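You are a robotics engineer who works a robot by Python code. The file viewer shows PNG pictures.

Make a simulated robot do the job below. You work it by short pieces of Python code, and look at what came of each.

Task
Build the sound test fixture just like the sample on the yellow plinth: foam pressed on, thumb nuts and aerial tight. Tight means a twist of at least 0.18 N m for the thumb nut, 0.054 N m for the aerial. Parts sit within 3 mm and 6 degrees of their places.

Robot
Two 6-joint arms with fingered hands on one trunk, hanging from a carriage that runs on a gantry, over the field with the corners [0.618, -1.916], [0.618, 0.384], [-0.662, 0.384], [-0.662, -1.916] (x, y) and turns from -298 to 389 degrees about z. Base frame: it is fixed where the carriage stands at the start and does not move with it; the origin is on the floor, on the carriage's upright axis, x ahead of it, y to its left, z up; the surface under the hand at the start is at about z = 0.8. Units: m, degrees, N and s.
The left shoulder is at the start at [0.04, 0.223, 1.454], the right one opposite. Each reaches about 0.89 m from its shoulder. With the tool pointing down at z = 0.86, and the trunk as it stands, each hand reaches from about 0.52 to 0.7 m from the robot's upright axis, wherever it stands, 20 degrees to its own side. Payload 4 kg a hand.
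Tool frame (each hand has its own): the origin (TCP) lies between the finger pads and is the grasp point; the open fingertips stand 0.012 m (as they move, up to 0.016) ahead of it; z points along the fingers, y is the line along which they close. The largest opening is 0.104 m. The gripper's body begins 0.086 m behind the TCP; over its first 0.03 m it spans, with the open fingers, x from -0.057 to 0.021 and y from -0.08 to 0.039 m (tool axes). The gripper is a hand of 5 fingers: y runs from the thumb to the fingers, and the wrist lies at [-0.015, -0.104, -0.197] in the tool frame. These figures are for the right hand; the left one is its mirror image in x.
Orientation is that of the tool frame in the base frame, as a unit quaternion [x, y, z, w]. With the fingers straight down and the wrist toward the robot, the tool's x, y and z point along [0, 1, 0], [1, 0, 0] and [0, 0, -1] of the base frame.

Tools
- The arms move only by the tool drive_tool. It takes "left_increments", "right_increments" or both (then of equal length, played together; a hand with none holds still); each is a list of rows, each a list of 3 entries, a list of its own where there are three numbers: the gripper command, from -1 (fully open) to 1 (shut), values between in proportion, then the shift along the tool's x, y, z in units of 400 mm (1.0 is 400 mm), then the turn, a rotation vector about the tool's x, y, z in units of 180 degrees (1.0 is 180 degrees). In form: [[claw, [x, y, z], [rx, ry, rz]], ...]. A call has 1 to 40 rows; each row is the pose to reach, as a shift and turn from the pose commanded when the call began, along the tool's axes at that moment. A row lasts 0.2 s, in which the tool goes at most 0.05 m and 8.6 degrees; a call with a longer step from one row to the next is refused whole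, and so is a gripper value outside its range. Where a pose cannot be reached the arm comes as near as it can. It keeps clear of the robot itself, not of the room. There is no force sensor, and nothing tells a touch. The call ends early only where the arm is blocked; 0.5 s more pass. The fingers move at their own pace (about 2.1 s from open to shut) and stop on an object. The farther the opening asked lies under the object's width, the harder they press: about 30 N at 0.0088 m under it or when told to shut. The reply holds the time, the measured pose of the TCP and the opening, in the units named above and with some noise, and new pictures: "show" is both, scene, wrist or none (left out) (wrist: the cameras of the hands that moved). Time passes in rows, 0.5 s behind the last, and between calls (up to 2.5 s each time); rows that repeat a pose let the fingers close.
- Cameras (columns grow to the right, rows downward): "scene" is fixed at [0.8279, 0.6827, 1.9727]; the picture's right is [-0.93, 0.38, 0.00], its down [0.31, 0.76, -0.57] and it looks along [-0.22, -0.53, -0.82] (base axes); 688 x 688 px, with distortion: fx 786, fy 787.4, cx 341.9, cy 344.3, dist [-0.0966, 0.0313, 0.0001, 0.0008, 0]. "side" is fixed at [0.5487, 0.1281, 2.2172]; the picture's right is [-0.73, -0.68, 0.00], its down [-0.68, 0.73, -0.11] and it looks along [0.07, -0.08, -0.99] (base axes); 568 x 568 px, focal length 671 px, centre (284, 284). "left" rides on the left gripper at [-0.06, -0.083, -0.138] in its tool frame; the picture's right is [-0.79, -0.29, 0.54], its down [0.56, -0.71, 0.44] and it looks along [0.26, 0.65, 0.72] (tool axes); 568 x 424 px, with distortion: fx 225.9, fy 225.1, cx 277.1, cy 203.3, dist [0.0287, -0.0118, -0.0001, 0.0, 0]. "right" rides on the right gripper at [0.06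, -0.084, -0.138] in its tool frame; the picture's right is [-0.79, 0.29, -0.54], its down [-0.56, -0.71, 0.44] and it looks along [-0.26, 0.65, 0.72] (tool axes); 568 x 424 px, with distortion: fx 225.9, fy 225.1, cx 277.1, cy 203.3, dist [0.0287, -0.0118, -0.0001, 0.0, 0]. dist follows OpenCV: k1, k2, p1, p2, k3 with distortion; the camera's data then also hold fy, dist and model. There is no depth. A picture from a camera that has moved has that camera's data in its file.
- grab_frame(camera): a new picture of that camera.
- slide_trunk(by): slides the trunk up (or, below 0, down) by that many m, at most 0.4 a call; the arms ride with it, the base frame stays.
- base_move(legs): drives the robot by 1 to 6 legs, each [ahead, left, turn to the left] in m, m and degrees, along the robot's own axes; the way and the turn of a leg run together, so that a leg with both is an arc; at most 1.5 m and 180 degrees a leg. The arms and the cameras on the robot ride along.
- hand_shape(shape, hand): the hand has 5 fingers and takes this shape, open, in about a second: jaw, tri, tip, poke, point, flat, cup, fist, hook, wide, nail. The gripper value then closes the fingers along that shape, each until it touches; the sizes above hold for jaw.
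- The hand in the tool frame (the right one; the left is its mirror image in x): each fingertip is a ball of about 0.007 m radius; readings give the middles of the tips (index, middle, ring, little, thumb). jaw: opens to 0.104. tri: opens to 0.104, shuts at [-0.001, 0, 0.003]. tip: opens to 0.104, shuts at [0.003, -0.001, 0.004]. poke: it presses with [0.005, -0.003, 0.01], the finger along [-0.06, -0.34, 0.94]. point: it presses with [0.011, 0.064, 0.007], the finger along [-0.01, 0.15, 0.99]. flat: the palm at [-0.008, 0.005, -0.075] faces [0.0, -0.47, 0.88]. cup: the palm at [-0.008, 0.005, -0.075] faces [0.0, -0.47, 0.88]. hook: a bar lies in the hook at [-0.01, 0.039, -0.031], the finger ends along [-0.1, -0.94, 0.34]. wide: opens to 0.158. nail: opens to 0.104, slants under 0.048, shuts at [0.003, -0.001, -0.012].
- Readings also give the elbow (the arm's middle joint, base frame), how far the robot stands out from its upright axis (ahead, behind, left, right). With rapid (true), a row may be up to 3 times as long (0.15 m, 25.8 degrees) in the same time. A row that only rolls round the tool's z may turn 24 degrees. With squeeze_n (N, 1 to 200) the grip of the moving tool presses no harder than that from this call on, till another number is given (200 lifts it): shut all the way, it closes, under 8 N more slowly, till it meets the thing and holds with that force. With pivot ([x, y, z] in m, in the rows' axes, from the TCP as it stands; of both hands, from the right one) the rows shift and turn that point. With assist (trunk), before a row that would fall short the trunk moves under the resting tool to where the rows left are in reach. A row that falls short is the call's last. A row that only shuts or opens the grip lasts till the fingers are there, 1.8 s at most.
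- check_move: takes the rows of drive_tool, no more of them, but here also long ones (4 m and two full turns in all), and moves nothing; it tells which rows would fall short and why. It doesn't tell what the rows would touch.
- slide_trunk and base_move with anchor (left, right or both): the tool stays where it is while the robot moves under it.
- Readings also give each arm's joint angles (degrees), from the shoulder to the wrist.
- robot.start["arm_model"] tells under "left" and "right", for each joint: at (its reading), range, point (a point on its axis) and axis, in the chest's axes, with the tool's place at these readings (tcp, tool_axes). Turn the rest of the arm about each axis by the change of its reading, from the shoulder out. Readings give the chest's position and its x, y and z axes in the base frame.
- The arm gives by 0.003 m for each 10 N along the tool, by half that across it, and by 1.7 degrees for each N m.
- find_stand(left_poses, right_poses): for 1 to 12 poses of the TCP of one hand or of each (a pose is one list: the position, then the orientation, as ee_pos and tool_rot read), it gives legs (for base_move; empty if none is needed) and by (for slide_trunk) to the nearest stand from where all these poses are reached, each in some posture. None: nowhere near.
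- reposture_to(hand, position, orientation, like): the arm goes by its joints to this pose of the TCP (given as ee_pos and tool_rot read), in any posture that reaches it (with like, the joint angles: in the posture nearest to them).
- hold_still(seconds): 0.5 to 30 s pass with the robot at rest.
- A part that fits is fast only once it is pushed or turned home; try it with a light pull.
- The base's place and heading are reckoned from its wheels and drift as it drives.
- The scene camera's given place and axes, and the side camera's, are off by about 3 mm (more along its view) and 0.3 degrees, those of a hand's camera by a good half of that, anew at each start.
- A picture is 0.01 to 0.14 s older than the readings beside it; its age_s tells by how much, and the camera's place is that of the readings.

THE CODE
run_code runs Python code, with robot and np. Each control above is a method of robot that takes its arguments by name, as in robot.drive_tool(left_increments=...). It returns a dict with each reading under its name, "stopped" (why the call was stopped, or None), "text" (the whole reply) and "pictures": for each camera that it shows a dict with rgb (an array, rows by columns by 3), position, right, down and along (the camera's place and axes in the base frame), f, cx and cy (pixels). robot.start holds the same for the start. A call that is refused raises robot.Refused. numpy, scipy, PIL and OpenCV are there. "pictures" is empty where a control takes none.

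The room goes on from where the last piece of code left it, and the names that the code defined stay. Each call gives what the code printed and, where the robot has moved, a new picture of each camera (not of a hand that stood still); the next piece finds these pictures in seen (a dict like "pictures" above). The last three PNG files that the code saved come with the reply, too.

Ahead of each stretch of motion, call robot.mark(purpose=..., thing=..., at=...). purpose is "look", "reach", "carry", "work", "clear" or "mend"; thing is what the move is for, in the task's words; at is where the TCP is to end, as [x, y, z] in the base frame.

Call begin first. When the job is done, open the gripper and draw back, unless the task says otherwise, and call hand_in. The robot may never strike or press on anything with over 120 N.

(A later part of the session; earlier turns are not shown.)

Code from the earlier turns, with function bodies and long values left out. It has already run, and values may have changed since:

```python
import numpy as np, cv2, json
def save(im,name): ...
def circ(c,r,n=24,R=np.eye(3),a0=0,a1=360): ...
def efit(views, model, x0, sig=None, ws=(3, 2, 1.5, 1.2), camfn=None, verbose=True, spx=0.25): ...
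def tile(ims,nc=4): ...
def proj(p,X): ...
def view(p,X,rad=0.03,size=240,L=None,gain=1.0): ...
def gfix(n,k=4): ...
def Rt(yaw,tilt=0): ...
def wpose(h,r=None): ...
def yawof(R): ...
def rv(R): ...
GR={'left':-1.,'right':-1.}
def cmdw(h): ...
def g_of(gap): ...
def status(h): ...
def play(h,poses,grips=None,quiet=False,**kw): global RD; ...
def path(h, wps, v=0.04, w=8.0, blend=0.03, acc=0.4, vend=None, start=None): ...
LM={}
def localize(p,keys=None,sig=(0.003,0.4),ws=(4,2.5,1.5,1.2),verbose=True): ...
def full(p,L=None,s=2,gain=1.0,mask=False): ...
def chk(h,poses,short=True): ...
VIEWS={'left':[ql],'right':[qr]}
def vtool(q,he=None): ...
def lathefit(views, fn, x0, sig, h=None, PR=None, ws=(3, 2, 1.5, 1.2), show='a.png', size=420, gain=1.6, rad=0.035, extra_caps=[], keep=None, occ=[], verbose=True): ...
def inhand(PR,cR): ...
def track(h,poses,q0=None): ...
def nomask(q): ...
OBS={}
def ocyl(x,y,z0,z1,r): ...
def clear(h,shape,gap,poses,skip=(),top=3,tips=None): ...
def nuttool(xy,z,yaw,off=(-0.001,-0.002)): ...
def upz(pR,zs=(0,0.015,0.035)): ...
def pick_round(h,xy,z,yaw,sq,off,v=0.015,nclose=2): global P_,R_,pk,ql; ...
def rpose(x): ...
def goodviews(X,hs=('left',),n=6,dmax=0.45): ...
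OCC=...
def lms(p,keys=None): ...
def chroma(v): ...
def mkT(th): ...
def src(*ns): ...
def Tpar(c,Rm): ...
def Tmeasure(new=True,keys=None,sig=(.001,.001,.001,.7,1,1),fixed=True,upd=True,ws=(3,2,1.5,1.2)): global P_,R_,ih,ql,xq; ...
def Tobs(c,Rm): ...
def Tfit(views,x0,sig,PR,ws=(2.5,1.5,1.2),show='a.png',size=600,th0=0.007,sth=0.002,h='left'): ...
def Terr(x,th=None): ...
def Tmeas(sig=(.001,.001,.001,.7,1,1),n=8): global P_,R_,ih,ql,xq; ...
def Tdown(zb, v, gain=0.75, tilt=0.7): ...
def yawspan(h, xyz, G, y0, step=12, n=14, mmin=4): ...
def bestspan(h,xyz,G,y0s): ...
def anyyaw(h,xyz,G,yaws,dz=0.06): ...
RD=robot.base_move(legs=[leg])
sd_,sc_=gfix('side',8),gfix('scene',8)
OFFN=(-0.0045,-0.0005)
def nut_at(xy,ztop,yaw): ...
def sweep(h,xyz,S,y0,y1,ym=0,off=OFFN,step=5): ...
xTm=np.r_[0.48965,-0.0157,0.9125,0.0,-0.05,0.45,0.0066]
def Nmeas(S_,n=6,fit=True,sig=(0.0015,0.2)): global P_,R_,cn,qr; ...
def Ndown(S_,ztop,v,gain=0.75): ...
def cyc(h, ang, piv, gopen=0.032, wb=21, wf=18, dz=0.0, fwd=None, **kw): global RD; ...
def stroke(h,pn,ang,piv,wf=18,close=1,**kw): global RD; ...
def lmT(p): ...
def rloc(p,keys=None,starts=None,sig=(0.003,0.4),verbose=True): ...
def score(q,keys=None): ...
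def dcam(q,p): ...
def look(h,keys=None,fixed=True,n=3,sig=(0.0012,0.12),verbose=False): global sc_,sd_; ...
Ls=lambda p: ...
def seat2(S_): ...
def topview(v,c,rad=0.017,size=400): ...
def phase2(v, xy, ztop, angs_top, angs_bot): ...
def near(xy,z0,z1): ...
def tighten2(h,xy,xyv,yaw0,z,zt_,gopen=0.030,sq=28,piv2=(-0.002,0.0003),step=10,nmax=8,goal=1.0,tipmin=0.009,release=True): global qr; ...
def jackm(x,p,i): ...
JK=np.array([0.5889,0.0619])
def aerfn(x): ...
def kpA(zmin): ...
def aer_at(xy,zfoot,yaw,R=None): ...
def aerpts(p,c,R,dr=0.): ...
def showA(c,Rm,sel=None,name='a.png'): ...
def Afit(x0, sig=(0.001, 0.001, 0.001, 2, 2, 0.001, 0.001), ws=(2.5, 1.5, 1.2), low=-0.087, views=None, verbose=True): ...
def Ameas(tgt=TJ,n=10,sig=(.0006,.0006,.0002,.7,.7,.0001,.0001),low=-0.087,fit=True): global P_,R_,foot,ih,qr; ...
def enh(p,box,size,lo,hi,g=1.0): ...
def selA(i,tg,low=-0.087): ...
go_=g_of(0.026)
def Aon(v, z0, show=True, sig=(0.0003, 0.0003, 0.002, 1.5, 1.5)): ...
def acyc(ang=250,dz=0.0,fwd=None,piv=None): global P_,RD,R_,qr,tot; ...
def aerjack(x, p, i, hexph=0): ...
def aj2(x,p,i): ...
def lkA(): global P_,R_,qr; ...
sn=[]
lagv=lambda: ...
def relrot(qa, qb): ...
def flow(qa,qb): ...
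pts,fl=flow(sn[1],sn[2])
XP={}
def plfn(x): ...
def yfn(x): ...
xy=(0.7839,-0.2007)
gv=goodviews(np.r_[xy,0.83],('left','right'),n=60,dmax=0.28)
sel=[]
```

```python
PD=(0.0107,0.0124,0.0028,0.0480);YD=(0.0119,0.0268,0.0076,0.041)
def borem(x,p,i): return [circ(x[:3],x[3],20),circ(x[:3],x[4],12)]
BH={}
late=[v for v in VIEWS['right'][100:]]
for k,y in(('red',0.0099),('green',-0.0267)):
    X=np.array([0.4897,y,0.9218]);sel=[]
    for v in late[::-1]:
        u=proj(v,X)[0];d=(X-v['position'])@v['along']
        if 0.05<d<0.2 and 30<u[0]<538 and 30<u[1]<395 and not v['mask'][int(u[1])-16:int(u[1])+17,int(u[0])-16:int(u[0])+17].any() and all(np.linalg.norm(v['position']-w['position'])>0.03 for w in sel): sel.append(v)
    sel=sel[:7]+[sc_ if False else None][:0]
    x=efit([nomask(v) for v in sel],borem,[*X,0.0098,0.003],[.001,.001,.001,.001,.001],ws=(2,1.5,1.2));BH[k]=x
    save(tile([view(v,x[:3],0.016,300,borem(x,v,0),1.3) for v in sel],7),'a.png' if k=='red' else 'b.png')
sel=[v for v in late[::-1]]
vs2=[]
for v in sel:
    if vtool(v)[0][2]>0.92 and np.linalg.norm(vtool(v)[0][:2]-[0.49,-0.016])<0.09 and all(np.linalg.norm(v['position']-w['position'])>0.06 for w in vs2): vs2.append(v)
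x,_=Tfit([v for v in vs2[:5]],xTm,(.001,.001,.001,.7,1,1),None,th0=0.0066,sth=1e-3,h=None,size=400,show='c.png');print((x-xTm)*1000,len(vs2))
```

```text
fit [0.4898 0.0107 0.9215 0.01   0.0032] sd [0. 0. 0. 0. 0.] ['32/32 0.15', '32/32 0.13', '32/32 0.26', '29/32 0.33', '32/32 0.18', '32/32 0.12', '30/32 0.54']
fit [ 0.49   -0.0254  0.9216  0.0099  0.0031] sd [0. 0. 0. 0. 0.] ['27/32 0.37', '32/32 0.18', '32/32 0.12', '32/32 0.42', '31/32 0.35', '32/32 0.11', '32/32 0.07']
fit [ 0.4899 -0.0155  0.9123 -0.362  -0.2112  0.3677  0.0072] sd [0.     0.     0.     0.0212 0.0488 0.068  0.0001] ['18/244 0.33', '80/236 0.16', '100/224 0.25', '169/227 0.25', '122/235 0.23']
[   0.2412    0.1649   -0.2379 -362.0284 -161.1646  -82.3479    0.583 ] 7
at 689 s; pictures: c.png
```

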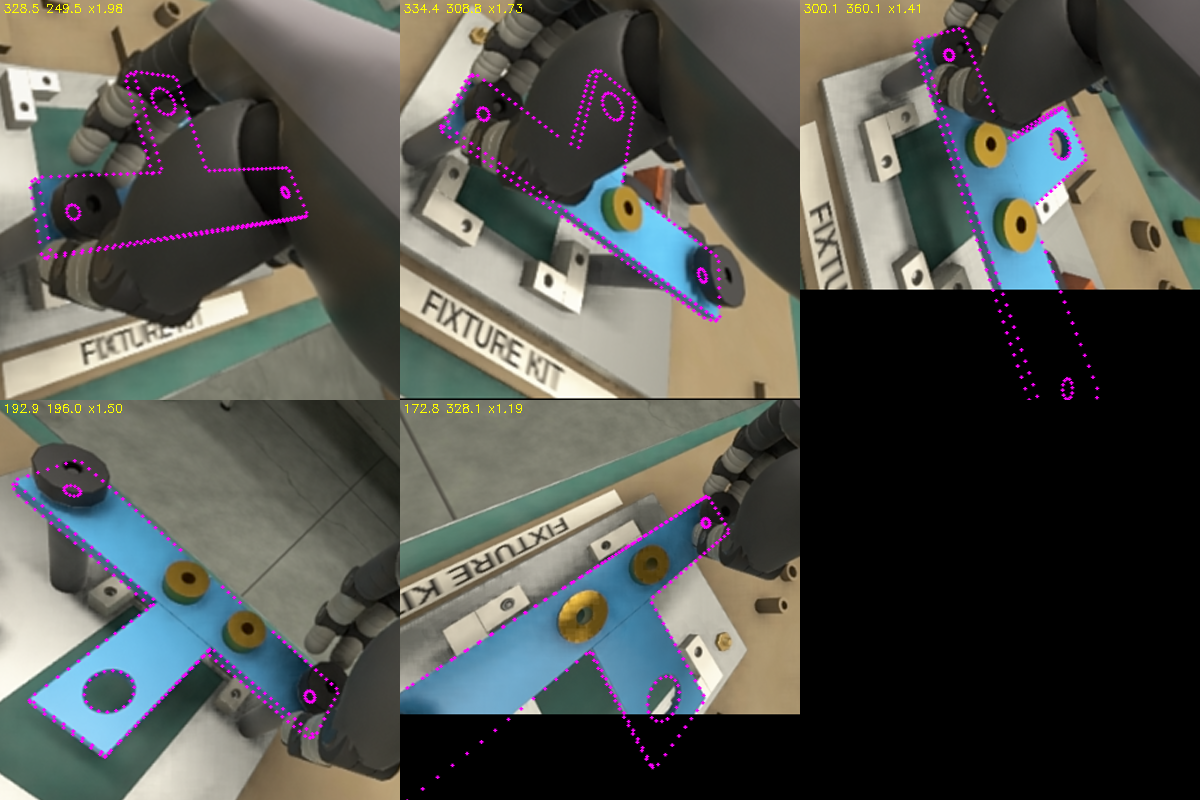

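```python
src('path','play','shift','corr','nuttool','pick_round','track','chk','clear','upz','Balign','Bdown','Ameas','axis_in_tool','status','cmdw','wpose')
print(status('right'))
print(OBS.keys()); print(OCC.keys() if isinstance(OCC,dict) else len(OCC))
```

```text
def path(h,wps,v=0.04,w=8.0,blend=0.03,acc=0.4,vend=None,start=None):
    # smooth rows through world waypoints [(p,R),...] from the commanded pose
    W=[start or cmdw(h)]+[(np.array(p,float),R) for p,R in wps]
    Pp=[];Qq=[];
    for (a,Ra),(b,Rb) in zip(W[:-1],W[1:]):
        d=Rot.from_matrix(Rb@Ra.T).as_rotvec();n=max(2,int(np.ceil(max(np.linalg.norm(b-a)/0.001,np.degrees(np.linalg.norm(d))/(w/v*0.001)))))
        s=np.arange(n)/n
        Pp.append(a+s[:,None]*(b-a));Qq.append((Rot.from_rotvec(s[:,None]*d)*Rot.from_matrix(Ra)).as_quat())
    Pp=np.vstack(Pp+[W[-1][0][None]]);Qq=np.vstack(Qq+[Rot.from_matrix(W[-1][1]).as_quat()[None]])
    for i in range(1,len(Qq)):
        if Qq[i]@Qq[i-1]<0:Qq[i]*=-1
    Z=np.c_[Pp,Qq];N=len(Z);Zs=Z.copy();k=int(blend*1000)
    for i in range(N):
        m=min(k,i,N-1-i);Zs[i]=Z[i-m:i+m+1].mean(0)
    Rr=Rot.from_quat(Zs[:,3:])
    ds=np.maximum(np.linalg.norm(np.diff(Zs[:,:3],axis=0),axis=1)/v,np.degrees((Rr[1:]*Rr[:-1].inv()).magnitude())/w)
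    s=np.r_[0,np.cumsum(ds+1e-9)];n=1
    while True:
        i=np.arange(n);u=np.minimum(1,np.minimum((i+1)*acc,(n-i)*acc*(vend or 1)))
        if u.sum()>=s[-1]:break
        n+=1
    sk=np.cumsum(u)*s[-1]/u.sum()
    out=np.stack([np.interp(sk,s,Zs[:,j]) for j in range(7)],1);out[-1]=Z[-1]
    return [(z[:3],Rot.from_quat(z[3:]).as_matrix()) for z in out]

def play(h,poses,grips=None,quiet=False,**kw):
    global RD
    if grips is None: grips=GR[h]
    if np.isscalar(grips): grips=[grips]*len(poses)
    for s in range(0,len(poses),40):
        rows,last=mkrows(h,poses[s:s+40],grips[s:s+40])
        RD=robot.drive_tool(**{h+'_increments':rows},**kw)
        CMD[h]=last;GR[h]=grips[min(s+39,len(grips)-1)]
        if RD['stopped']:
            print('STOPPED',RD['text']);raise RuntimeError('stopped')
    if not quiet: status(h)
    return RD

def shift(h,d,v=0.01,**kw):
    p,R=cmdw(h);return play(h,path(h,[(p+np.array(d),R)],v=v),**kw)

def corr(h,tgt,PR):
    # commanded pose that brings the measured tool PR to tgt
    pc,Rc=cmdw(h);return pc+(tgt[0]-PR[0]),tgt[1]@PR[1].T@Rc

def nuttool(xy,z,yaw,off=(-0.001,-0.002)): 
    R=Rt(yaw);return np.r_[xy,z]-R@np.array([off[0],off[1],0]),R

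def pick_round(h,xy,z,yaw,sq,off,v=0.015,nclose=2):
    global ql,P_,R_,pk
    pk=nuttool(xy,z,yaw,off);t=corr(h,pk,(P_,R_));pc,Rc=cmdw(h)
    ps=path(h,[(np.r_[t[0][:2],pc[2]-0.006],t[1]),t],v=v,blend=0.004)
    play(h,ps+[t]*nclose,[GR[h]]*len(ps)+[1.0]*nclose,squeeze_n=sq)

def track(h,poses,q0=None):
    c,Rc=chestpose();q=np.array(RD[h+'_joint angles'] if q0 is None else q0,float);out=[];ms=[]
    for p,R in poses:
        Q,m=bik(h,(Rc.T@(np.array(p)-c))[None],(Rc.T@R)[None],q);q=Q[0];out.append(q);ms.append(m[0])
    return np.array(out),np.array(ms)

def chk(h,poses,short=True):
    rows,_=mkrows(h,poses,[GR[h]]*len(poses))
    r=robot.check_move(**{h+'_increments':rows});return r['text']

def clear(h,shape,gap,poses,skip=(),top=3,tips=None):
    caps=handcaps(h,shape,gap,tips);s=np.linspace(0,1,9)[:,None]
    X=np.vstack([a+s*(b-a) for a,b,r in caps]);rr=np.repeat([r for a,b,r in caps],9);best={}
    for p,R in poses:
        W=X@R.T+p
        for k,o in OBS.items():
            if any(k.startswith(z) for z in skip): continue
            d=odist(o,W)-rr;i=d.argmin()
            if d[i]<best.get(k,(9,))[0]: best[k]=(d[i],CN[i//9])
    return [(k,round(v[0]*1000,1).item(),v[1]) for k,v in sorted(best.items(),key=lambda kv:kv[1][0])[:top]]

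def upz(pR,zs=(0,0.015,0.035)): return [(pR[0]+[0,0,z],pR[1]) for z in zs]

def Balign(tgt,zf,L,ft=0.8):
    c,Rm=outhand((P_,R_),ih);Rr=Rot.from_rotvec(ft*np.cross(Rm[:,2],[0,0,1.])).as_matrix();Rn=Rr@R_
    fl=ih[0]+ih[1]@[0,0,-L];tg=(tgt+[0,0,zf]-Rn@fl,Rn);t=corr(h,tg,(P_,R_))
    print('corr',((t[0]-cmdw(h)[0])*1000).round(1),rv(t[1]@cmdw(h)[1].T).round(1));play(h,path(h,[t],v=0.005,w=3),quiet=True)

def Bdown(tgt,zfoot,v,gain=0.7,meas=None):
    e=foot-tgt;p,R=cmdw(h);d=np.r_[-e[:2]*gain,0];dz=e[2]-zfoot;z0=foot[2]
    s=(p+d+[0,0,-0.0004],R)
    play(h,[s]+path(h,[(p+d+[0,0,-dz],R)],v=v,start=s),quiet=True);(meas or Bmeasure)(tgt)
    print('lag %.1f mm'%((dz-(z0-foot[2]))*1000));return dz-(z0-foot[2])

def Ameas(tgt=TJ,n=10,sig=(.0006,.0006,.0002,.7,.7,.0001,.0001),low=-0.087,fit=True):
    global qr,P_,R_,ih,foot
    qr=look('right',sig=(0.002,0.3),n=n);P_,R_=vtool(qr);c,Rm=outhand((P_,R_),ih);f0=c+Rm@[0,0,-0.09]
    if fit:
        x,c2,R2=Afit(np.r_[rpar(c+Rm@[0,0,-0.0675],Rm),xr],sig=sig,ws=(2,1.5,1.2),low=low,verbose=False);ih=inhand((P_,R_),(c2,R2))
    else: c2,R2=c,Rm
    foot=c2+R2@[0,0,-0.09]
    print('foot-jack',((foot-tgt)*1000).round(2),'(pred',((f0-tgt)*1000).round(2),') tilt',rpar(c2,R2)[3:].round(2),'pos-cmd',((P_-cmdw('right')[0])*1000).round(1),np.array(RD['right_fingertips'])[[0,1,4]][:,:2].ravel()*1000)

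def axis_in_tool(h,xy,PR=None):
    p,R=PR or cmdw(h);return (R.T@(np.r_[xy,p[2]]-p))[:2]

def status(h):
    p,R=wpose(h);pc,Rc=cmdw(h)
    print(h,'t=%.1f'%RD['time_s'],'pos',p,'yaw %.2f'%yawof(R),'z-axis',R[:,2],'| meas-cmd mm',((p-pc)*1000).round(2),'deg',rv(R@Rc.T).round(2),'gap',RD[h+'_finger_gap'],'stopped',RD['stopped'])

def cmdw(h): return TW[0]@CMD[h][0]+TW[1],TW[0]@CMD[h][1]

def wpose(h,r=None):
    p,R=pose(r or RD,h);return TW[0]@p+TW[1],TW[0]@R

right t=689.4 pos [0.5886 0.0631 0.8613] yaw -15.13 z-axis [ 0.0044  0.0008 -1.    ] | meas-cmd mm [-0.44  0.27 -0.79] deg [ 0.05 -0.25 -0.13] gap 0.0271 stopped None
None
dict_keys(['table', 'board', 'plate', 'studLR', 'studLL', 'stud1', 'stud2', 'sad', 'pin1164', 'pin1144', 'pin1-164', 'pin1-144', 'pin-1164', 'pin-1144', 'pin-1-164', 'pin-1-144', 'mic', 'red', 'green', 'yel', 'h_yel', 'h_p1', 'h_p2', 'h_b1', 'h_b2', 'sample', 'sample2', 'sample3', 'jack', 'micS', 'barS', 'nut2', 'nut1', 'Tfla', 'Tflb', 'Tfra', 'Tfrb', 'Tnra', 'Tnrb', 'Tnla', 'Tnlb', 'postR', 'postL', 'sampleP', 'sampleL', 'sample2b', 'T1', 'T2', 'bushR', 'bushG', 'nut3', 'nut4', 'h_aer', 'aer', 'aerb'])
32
at 689 s; pictures: none, as the robot has not moved
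```

```python
sd_,sc_=gfix('side',6),gfix('scene',6)
save(full(sd_,s=2,gain=1.3),'a.png');save(full(sc_,s=2,gain=1.3),'b.png')
print(XP,PD,YD,BH,xTm)
for k in ['red','green','yel','h_yel','h_p1','h_p2','h_b1','h_b2','bushR','bushG','nut3','nut4','aer','aerb','h_aer','T1','T2']: print(k,OBS[k])
print(list(OCC.keys()))
print(LM.keys())
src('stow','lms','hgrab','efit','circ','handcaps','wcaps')
```

```text
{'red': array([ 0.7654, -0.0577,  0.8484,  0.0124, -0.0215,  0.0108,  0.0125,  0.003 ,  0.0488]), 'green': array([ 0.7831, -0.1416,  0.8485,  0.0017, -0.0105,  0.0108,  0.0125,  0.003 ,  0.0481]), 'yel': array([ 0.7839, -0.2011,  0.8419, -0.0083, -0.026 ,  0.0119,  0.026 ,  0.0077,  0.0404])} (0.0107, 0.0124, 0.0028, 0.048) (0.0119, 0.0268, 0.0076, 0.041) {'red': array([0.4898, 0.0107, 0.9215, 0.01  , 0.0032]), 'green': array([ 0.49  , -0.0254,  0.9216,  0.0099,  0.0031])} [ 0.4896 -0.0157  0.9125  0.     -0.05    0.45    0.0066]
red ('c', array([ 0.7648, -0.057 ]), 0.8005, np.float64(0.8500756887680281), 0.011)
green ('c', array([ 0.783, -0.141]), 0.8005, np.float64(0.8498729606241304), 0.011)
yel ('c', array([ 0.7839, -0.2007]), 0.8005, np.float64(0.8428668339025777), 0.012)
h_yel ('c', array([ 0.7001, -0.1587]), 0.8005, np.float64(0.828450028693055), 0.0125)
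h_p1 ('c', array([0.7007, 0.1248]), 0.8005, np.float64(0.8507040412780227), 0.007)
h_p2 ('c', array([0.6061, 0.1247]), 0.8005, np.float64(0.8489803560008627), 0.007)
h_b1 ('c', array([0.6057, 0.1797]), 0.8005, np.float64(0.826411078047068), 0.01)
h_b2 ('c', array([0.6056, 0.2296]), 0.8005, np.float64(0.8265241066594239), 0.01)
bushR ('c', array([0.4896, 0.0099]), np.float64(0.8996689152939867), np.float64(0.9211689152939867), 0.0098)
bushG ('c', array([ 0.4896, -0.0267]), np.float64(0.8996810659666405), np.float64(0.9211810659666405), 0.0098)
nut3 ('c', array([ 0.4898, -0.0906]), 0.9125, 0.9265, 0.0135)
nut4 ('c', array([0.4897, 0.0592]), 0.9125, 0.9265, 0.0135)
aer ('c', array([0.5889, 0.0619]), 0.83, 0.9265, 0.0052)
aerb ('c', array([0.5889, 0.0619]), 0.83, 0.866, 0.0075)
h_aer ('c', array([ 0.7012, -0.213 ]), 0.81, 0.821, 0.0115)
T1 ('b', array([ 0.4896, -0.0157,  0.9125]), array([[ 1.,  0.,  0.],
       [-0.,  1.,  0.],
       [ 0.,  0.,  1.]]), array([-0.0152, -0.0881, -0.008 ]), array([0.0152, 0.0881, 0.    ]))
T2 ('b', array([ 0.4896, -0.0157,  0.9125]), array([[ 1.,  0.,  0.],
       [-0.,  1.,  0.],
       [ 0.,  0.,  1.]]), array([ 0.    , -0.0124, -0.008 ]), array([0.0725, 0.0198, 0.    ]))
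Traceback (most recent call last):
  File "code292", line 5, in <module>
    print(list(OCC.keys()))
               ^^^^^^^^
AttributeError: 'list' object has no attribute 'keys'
at 689 s; pictures: a.png, b.png
```

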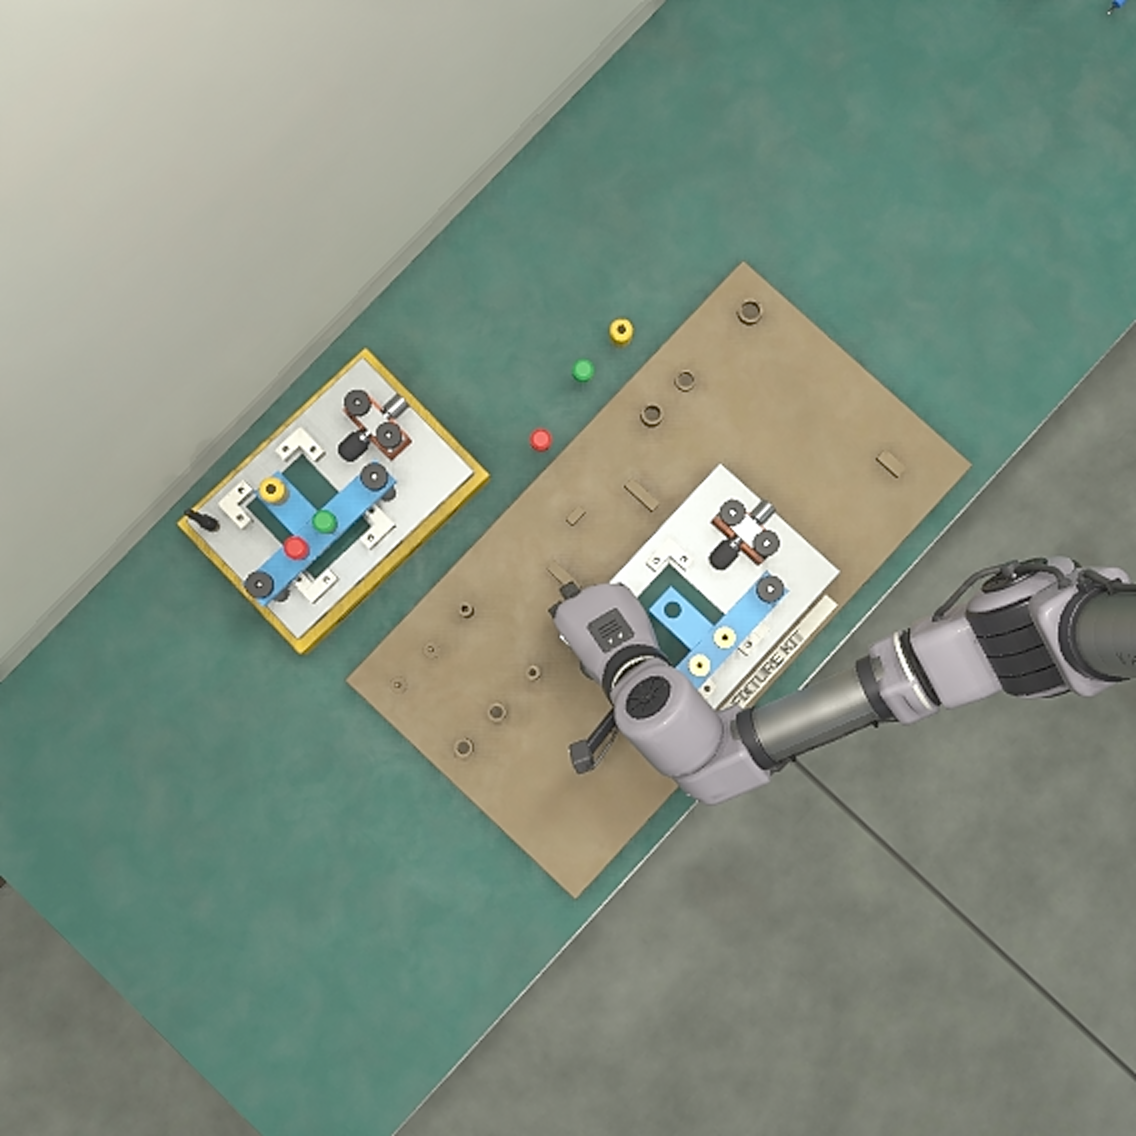

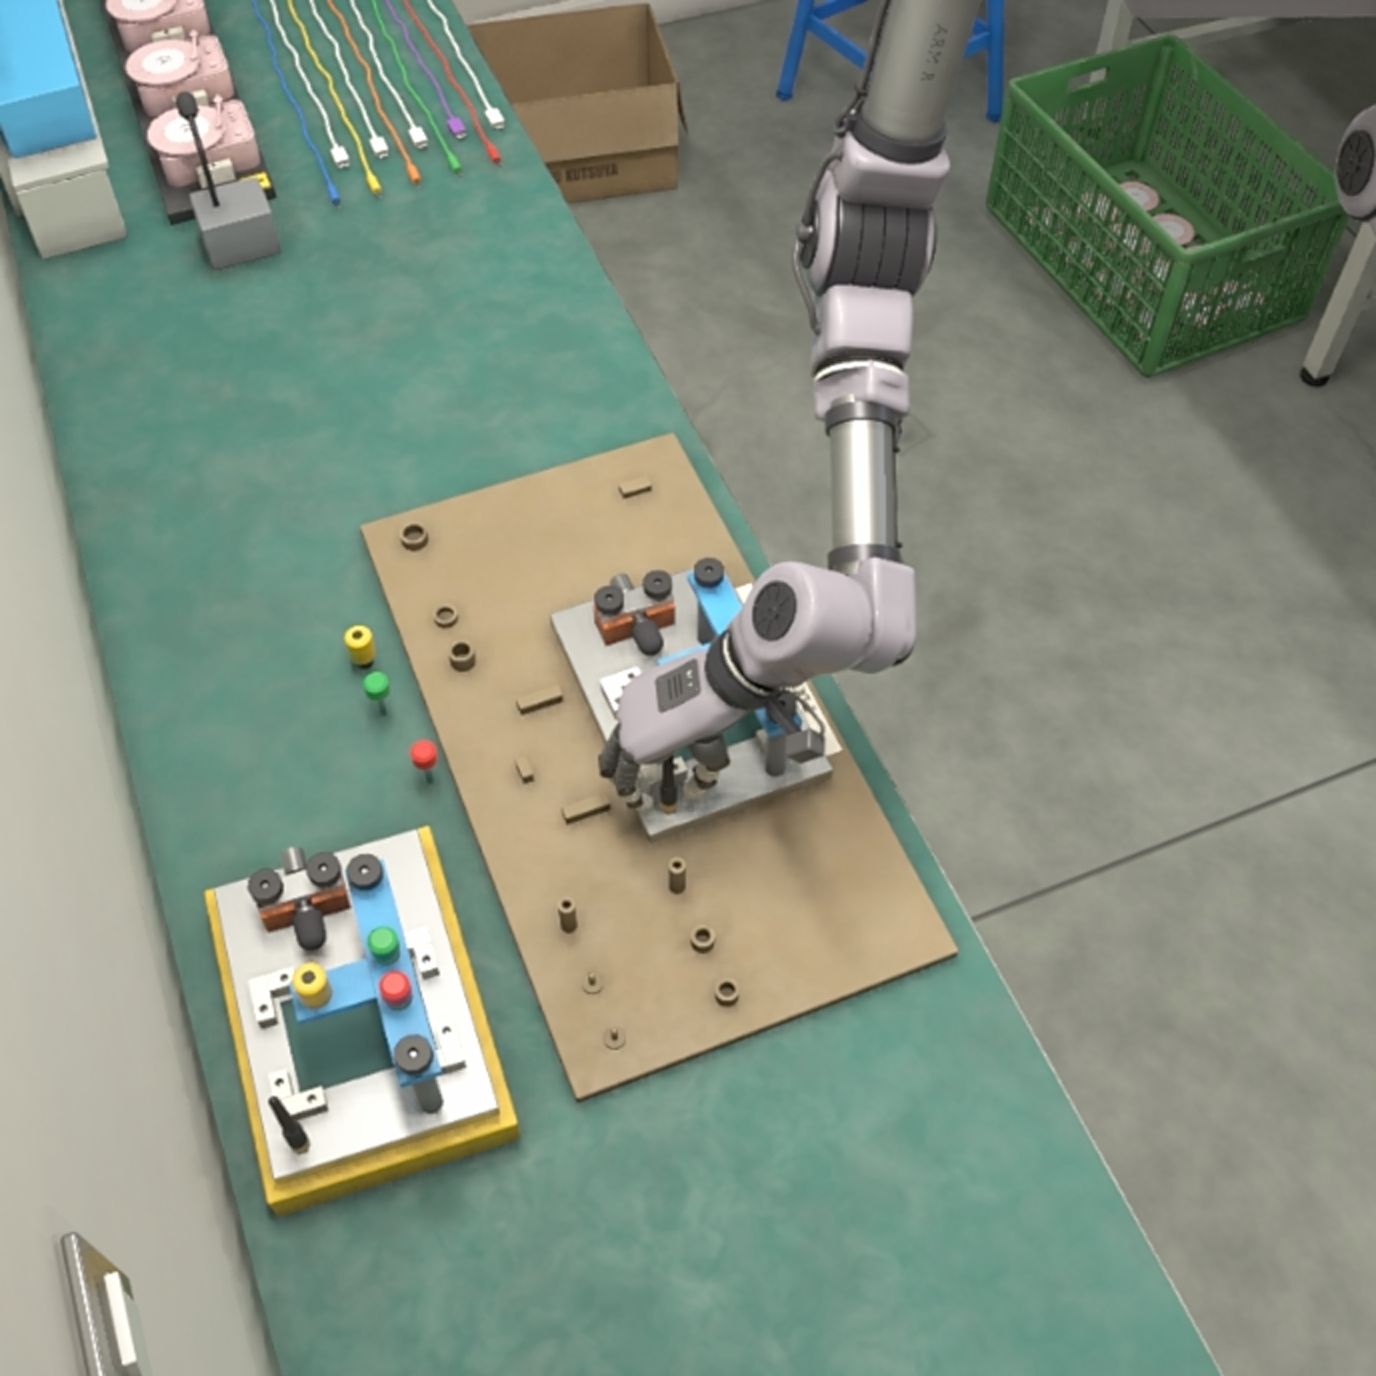

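```python
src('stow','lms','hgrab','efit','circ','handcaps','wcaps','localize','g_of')
for o in OCC: print(o if not isinstance(o,tuple) else (o[0],np.round(o[1],4),[x for x in o[2:] if np.isscalar(x)]))
print(LM.keys())
```

```text
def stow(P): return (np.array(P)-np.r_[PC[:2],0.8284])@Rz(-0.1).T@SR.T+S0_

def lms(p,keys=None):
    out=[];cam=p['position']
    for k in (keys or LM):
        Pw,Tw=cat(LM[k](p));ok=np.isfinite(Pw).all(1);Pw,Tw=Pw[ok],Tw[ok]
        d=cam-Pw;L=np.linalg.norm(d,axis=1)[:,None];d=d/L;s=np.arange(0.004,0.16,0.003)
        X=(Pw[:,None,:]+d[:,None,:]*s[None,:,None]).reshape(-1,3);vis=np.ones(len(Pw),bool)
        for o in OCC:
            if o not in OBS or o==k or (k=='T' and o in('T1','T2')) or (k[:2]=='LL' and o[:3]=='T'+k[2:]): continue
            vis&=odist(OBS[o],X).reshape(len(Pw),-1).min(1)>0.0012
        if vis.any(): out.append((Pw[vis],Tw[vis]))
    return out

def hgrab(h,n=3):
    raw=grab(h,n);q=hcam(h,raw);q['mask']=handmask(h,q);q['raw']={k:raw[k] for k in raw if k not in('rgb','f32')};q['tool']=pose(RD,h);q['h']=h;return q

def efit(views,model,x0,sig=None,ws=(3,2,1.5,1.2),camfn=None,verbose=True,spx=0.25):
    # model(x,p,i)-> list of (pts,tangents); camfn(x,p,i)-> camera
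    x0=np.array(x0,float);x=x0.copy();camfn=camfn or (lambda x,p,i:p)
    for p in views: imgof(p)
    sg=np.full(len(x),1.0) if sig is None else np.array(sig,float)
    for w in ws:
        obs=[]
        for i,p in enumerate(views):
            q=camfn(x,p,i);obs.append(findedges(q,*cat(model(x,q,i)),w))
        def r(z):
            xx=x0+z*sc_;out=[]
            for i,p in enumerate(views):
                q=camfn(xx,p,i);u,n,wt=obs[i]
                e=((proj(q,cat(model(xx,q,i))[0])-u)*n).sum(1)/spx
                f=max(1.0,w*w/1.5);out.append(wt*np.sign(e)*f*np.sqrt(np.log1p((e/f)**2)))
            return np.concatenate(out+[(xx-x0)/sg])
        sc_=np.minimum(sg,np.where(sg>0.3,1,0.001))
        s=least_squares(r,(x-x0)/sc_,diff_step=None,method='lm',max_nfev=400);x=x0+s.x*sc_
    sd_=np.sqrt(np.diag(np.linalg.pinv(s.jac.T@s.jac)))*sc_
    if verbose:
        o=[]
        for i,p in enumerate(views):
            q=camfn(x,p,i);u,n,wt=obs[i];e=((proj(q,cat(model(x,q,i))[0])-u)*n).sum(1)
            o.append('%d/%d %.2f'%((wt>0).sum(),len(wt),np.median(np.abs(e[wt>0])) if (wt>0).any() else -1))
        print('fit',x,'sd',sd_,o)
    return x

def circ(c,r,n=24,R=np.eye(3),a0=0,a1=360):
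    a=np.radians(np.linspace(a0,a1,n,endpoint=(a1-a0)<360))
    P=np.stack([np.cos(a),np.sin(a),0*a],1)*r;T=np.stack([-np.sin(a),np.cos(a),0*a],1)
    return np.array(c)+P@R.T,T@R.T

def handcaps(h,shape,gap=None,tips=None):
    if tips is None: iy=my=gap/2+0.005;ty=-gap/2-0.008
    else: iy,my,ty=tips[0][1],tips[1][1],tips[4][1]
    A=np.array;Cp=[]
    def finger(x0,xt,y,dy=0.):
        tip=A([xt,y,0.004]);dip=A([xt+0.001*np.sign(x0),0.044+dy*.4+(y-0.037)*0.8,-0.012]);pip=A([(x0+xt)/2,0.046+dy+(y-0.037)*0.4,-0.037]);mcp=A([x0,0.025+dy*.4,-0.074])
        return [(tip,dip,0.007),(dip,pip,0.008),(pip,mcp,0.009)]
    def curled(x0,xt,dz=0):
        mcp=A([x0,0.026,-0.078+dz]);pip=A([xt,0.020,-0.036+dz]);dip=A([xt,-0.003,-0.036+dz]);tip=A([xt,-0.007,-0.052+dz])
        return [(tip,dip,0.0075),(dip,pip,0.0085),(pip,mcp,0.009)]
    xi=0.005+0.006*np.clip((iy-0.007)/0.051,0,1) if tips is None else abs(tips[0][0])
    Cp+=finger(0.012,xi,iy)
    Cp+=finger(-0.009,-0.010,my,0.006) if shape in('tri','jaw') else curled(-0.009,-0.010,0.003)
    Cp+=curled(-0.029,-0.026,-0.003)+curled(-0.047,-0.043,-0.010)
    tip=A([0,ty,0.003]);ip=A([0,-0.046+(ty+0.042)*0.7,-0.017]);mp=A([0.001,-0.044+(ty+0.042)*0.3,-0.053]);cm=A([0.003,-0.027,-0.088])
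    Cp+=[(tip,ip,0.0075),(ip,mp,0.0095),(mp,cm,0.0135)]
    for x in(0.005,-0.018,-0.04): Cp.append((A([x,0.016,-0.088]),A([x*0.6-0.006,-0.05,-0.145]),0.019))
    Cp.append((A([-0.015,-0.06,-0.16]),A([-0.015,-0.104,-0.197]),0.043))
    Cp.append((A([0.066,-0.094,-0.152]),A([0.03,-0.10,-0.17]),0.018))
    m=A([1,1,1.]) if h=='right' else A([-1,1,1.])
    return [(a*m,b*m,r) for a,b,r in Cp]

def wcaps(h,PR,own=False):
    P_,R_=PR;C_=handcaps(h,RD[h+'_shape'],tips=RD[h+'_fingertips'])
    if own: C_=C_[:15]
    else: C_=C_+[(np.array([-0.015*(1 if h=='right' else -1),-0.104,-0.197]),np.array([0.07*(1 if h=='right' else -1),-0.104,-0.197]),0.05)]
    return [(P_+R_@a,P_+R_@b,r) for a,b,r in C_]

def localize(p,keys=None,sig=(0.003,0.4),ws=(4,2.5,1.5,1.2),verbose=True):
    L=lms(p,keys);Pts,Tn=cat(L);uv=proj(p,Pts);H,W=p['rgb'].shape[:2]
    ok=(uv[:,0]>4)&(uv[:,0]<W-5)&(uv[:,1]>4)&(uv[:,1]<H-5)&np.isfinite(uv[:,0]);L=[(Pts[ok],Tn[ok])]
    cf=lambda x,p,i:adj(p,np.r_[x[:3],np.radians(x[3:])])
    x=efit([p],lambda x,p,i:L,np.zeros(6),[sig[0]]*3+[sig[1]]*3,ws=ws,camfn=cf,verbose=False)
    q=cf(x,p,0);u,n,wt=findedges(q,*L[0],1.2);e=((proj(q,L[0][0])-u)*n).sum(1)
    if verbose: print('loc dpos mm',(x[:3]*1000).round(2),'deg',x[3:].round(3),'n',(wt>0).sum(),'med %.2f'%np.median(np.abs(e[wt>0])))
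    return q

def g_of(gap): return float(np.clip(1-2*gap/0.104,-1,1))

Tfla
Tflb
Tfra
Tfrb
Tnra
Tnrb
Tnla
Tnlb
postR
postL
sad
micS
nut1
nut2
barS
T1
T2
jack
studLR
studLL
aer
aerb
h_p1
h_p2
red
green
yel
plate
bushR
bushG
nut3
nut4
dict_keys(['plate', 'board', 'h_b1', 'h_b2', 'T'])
at 689 s; pictures: none, as the robot has not moved
```

```python
h='right'
OBS['red']=ocyl(*XP['red'][:2],0.8005,0.8505,0.011);OBS['green']=ocyl(*XP['green'][:2],0.8005,0.8505,0.011);OBS['yel']=ocyl(*XP['yel'][:2],0.8005,0.843,0.012)
OBS['bushR']=ocyl(*BH['red'][:2],0.8997,0.9215,0.01);OBS['bushG']=ocyl(*BH['green'][:2],0.8997,0.9216,0.01)
p0,R0=cmdw(h);print(p0,yawof(R0),go_,GR[h],OFFN)
for yaw in(-10,0,10,20):
    hv=nuttool(XP['red'][:2],0.872,yaw,OFFN);pk=nuttool(XP['red'][:2],0.8455,yaw,OFFN)
    ps=path(h,[(np.r_[p0[:2],0.965],R0),(np.r_[hv[0][:2],0.94],hv[1]),hv],v=0.04,blend=0.02)
    Q,m=track(h,ps+[pk]);print(yaw,len(ps),m.min().round(1),m[-1].round(1),Q[-1].round(0),clear(h,'tri',0.030,ps+[pk],top=5))
for k in('red','green'):
  for yaw in(-30,-20,-10,0,10,20):
    pl=nuttool(BH[k][:2],0.9215+0.0124-0.003,yaw,OFFN)
    Q,m=track(h,upz(pl,(0.05,0.02,0)),q0=RD['right_joint angles']);print(k,yaw,m.round(1),Q[-1].round(0),clear(h,'tri',0.032,upz(pl),top=5))
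```

```text
[0.5891 0.0628 0.8621] -14.999999999999998 0.5 0.5 (-0.0045, -0.0005)
-10 11 8.1 8.1 [  5.  28.   0.  41. -12. -50. 101.] [('red', 3.2, 'mid0'), ('aerb', 8.9, 'idx0'), ('aer', 9.1, 'idx0'), ('T2', 16.4, 'lit1'), ('board', 22.8, 'th0')]
0 11 10.1 10.1 [  1.  29.   0.  45. -11. -45.  94.] [('red', 3.2, 'mid0'), ('aerb', 8.9, 'idx0'), ('aer', 9.1, 'idx0'), ('T2', 16.3, 'lit1'), ('board', 22.7, 'th0')]
10 11 11.4 11.4 [ -2.  30.   0.  48. -10. -38.  87.] [('red', 3.2, 'mid0'), ('aerb', 8.9, 'idx0'), ('aer', 9.1, 'idx0'), ('T2', 16.3, 'lit1'), ('board', 22.7, 'th0')]
20 11 12.2 12.2 [ -5.  31.   0.  49.  -7. -32.  79.] [('red', 3.2, 'mid0'), ('aerb', 8.8, 'idx0'), ('aer', 9.1, 'idx0'), ('T2', 16.3, 'lit1'), ('board', 22.7, 'th0')]
red -30 [ 8.3 10.4 10.4] [-10.   0.   0.  92. -33. -99. 116.] [('bushG', 4.6, 'mid0'), ('bushR', 6.3, 'mid0'), ('T1', 7.4, 'mid0'), ('T2', 7.4, 'idx0'), ('nut4', 10.7, 'th0')]
red -20 [9.8 9.8 9.8] [-13.  -0.   0.  94. -36. -93. 108.] [('bushR', 6.3, 'mid0'), ('T1', 7.4, 'mid0'), ('T2', 7.4, 'mid0'), ('bushG', 7.9, 'mid0'), ('nut4', 14.5, 'th0')]
red -10 [9.6 9.6 9.7] [-16.  -0.   0.  96. -37. -86. 101.] [('bushR', 6.3, 'mid0'), ('T2', 7.4, 'mid0'), ('T1', 7.5, 'mid0'), ('bushG', 11.6, 'mid0'), ('nut4', 18.6, 'th0')]
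red 0 [ 9.9  9.9 10. ] [-19.  -0.   0.  99. -38. -80.  93.] [('bushR', 6.3, 'mid0'), ('T2', 7.4, 'mid0'), ('T1', 8.0, 'mid0'), ('bushG', 15.3, 'mid0'), ('nut4', 22.7, 'th0')]
red 10 [10.8 10.8 10.8] [-22.   1.   0. 101. -37. -73.  86.] [('bushR', 6.3, 'mid0'), ('T2', 7.4, 'mid0'), ('T1', 8.5, 'mid0'), ('bushG', 19.0, 'mid0'), ('nut4', 24.7, 'idx0')]
red 20 [12.4 12.2 12.2] [-24.   2.   0. 103. -35. -67.  78.] [('bushR', 6.3, 'mid0'), ('T2', 7.7, 'mid0'), ('T1', 8.4, 'idx0'), ('nut4', 20.5, 'idx0'), ('bushG', 22.6, 'mid0')]
green -30 [ 8.7 12.6 12.4] [-15.   2.   0.  97. -31. -99. 117.] [('bushR', 5.2, 'th0'), ('bushG', 6.3, 'mid0'), ('T1', 7.4, 'mid0'), ('T2', 8.1, 'idx0'), ('nut3', 24.4, 'mid1')]
green -20 [12.2 12.  11.8] [-18.   2.   0.  99. -33. -92. 109.] [('bushG', 6.3, 'mid0'), ('T1', 7.4, 'mid0'), ('T2', 7.4, 'idx0'), ('bushR', 8.9, 'th0'), ('nut3', 28.9, 'mid0')]
green -10 [12.1 11.9 11.8] [-21.   2.   0. 101. -35. -85. 102.] [('bushG', 6.3, 'mid0'), ('T2', 7.4, 'idx0'), ('T1', 7.6, 'mid0'), ('bushR', 12.8, 'th0'), ('nut3', 33.2, 'mid0')]
green 0 [12.6 12.3 12.2] [-24.   2.   0. 102. -36. -79.  95.] [('bushG', 6.3, 'mid0'), ('T2', 7.4, 'idx0'), ('T1', 8.1, 'mid0'), ('bushR', 16.7, 'th0'), ('nut3', 37.2, 'mid0')]
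green 10 [13.7 13.4 13.2] [-27.   3.   0. 104. -35. -72.  88.] [('bushG', 6.3, 'mid0'), ('T2', 7.4, 'idx0'), ('T1', 8.6, 'mid0'), ('bushR', 18.7, 'idx0'), ('nut3', 41.1, 'mid0')]
green 20 [15.6 15.1 14.8] [-30.   5.   0. 106. -34. -65.  81.] [('bushG', 6.3, 'mid0'), ('T2', 7.4, 'idx0'), ('T1', 8.4, 'idx0'), ('bushR', 14.7, 'idx0'), ('nut3', 43.6, 'lit1')]
at 689 s; pictures: none, as the robot has not moved
```

```python
yaw=0
hv=nuttool(XP['red'][:2],0.870,yaw,OFFN)
ps=path(h,[(np.r_[p0[:2],0.97],R0),(np.r_[hv[0][:2],0.945],hv[1]),hv],v=0.032,blend=0.02)
print(len(ps),clear(h,'tri',0.026,ps,top=4));print(chk(h,ps))
iu=[i for i,(p,R) in enumerate(ps) if p[2]>0.945][0]
robot.mark(purpose='clear',thing='aerial',at=[float(v) for v in ps[iu][0]])
robot.mark(purpose='reach',thing='red plunger',at=[float(v) for v in nuttool(XP['red'][:2],0.8455,yaw,OFFN)[0]])
gp=g_of(0.034)
play(h,ps,[go_]*iu+[gp]*(len(ps)-iu),squeeze_n=12)
qr=look(h,sig=(0.002,0.3),n=8,verbose=True);P_,R_=vtool(qr);print(((P_-cmdw(h)[0])*1000).round(2),rv(R_@cmdw(h)[1].T).round(2))
save(full(qr,lms(qr),gain=1.4),'a.png')
x=lathefit([nomask(qr),sc_,sd_],plfn,XP['red'][:5],(.002,.002,.0003,.1,.1),h=h,PR=(P_,R_),show='b.png')
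print(np.array(RD['right_fingertips']))
```

```text
14 [('aerb', 5.6, 'idx0'), ('aer', 7.1, 'idx0'), ('red', 10.6, 'mid0'), ('T2', 15.0, 'lit1')]
every row is in reach
right fingertips at the last pose, as now bent (base frame): [[0.788, -0.053, 0.865], [0.783, -0.069, 0.865], [0.753, -0.078, 0.925], [0.746, -0.092, 0.931], [0.746, -0.049, 0.866]]
right t=692.7 pos [ 0.7684 -0.0547  0.8698] yaw -15.13 z-axis [ 0.  0. -1.] | meas-cmd mm [ 1.39 -1.25 -0.15] deg [ 0.    0.   -0.13] gap 0.0341 stopped None
loc [ 0.87 -0.11  0.4 ] [-0.02  0.14 -0.02] score 55/62
[ 0.26 -0.43 -0.72] [-0.07  0.11 -0.04]
fit [ 0.7645 -0.0565  0.8487  0.0023 -0.0169] sd [0.0001 0.0002 0.0003 0.0977 0.0983] ['42/53 0.32', '53/72 0.21', '0/0 -1.00']
[[ 0.0078  0.0241  0.0036]
 [-0.0106  0.0244  0.0034]
 [-0.0261 -0.0067 -0.0561]
 [-0.0418 -0.01   -0.0626]
 [-0.0005 -0.0246  0.0026]]
at 693 s; pictures: scene, right, side, a.png, b.png
```

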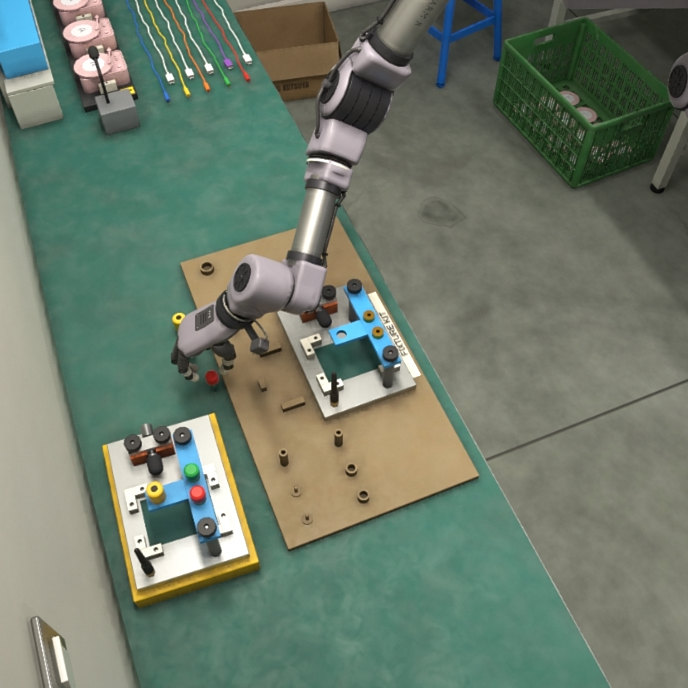

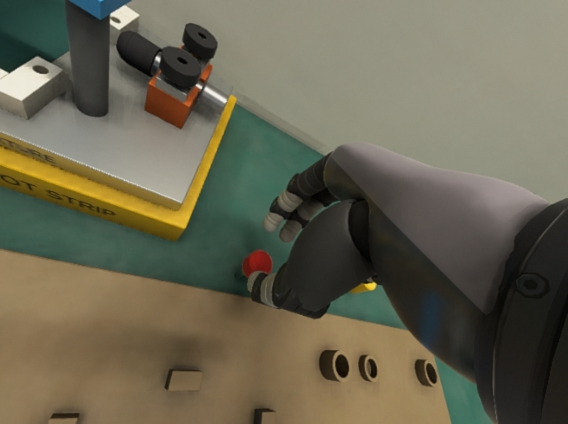

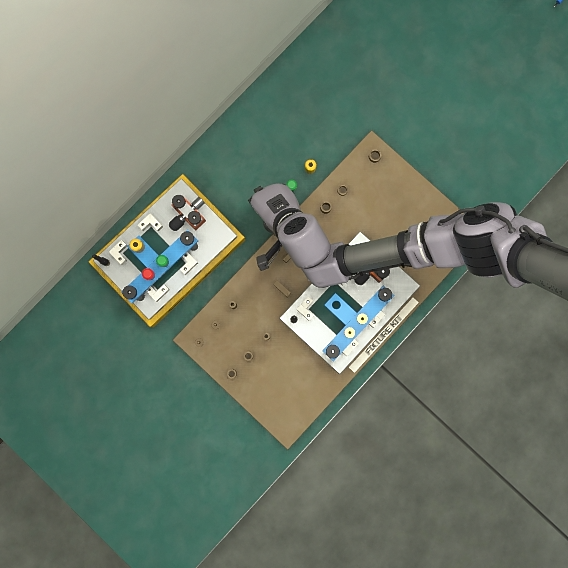

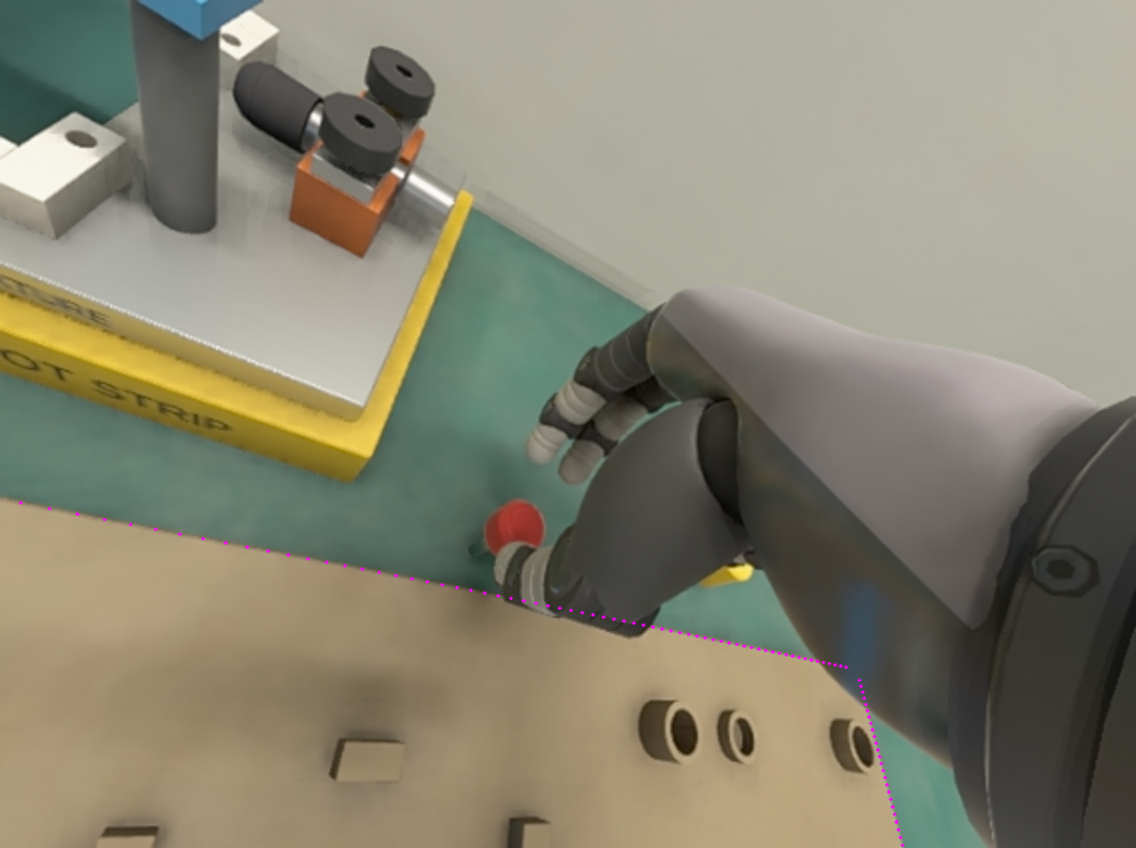

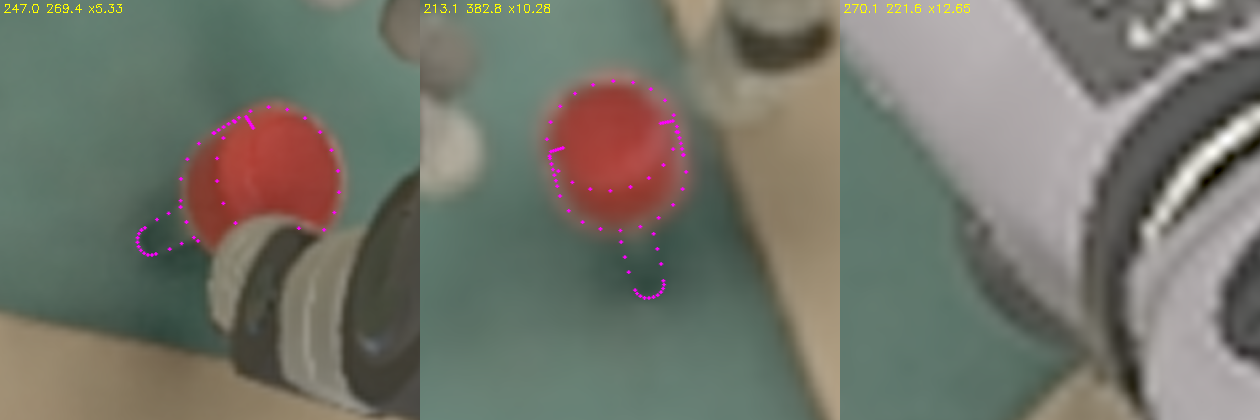

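```python
print(yaw,hv[0],yawof(hv[1]),ps[-1][0],yawof(ps[-1][1]),cmdw(h)[0],yawof(cmdw(h)[1]))
print([round(yawof(R),1) for p,R in ps])
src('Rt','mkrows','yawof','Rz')
print(RD['text'])
```

```text
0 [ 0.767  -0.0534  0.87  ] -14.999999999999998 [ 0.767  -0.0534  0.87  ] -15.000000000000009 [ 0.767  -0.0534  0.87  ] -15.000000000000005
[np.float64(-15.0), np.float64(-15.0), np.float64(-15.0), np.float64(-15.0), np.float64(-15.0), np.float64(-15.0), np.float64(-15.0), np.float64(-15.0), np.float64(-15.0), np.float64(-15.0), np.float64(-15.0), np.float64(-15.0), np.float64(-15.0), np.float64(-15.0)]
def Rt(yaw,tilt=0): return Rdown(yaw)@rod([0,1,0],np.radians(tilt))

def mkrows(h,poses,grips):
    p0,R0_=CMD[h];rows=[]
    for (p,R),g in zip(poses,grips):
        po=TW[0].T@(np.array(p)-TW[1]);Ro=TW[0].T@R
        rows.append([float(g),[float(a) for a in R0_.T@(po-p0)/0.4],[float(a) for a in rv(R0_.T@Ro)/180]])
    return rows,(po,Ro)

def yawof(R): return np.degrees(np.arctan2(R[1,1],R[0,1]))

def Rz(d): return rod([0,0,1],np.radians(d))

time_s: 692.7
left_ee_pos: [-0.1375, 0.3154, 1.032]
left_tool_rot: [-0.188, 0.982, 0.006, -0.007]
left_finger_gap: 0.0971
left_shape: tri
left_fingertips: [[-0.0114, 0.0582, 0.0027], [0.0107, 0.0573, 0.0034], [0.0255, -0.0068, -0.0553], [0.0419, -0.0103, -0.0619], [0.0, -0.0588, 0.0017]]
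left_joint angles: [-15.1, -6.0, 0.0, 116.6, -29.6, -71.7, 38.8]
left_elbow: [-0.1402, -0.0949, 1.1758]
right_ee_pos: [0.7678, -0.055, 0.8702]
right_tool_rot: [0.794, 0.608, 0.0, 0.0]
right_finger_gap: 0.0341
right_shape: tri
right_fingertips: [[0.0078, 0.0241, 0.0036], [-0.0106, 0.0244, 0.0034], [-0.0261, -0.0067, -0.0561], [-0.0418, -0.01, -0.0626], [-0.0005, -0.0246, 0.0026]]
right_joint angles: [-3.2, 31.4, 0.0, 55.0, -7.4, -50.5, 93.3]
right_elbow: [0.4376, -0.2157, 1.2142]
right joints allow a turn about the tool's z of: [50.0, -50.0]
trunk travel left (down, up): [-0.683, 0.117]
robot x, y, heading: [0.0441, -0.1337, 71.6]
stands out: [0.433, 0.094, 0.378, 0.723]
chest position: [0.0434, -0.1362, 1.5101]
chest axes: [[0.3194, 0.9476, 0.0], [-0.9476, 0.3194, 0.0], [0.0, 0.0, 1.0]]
at 693 s; pictures: none, as the robot has not moved
```

```python
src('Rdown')
R0=np.array([[0,1,0],[1,0,0],[0,0,-1.]]).T
print(Rt(0),yawof(Rt(0)),yawof(Rt(-15)))
import inspect
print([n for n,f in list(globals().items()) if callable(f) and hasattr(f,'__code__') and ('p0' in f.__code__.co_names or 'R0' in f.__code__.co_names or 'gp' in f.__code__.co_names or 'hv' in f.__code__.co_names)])
print(P_,yawof(R_),x, R_.T@(np.r_[x[:2],0.8455]-P_))
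print(R_.T@(np.r_[XP['red'][:2],0.8455]-P_))
# hand-only fit
x1=lathefit([nomask(qr)],plfn,XP['red'][:5],(.002,.002,.0001,.1,.1),h=h,PR=(P_,R_),show=None)
x2=lathefit([sc_],plfn,XP['red'][:5],(.002,.002,.0001,.1,.1),h=h,PR=(P_,R_),show=None)
print(wpose(h)[0],P_,cmdw(h)[0])
```

```text
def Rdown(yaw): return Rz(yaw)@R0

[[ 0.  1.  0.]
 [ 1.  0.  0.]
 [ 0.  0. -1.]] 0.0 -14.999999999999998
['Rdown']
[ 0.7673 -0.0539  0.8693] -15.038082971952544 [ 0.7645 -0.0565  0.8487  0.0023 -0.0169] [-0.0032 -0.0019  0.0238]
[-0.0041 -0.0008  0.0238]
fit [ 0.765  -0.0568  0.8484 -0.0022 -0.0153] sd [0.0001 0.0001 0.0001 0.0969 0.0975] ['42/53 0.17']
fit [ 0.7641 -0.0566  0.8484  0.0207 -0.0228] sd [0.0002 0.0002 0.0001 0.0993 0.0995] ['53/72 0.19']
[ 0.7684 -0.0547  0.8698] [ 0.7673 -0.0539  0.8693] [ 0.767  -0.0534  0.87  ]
at 693 s; pictures: none, as the robot has not moved
```

```python
pick_round(h,np.array([0.7649,-0.0568]),0.8455,-15,12,(-0.0042,-0.0005))
qr=look(h,sig=(0.002,0.3),n=8,verbose=True);P_,R_=vtool(qr);print(((P_-cmdw(h)[0])*1000).round(2),rv(R_@cmdw(h)[1].T).round(2))
x=lathefit([nomask(qr),sc_],plfn,np.r_[0.7649,-0.0568,0.8484,0,0],(.002,.002,.0002,2,2),h=h,PR=(P_,R_),show='b.png')
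print(np.array(RD['right_fingertips']));ih=inhand((P_,R_),rpose(x));print(ih[0],ih[1][:,2])
```

```text
right t=695.0 pos [ 0.7654 -0.0532  0.8451] yaw -15.13 z-axis [ 0.0016  0.0012 -1.    ] | meas-cmd mm [-0.81 -0.75 -1.07] deg [-0.01  0.02 -0.17] gap 0.0116 stopped None
loc [-0.14  0.   -0.03] [ 0.    0.01 -0.  ] score 31/40
[-0.03  0.67 -1.49] [-0.14 -0.05 -0.1 ]
fit [ 0.7652 -0.0571  0.8484 -1.3336  0.6925] sd [0.0002 0.0003 0.0002 0.863  0.6427] ['14/31 0.83', '31/56 0.18']
[[ 0.0062  0.0097  0.0034]
 [-0.0098  0.0139  0.0038]
 [-0.0266 -0.0077 -0.0584]
 [-0.0418 -0.0099 -0.0651]
 [ 0.0002 -0.0163  0.0026]]
[-0.0055  0.0004 -0.0037] [ 0.0252  0.0086 -0.9996]
at 695 s; pictures: scene, right, side, b.png
```

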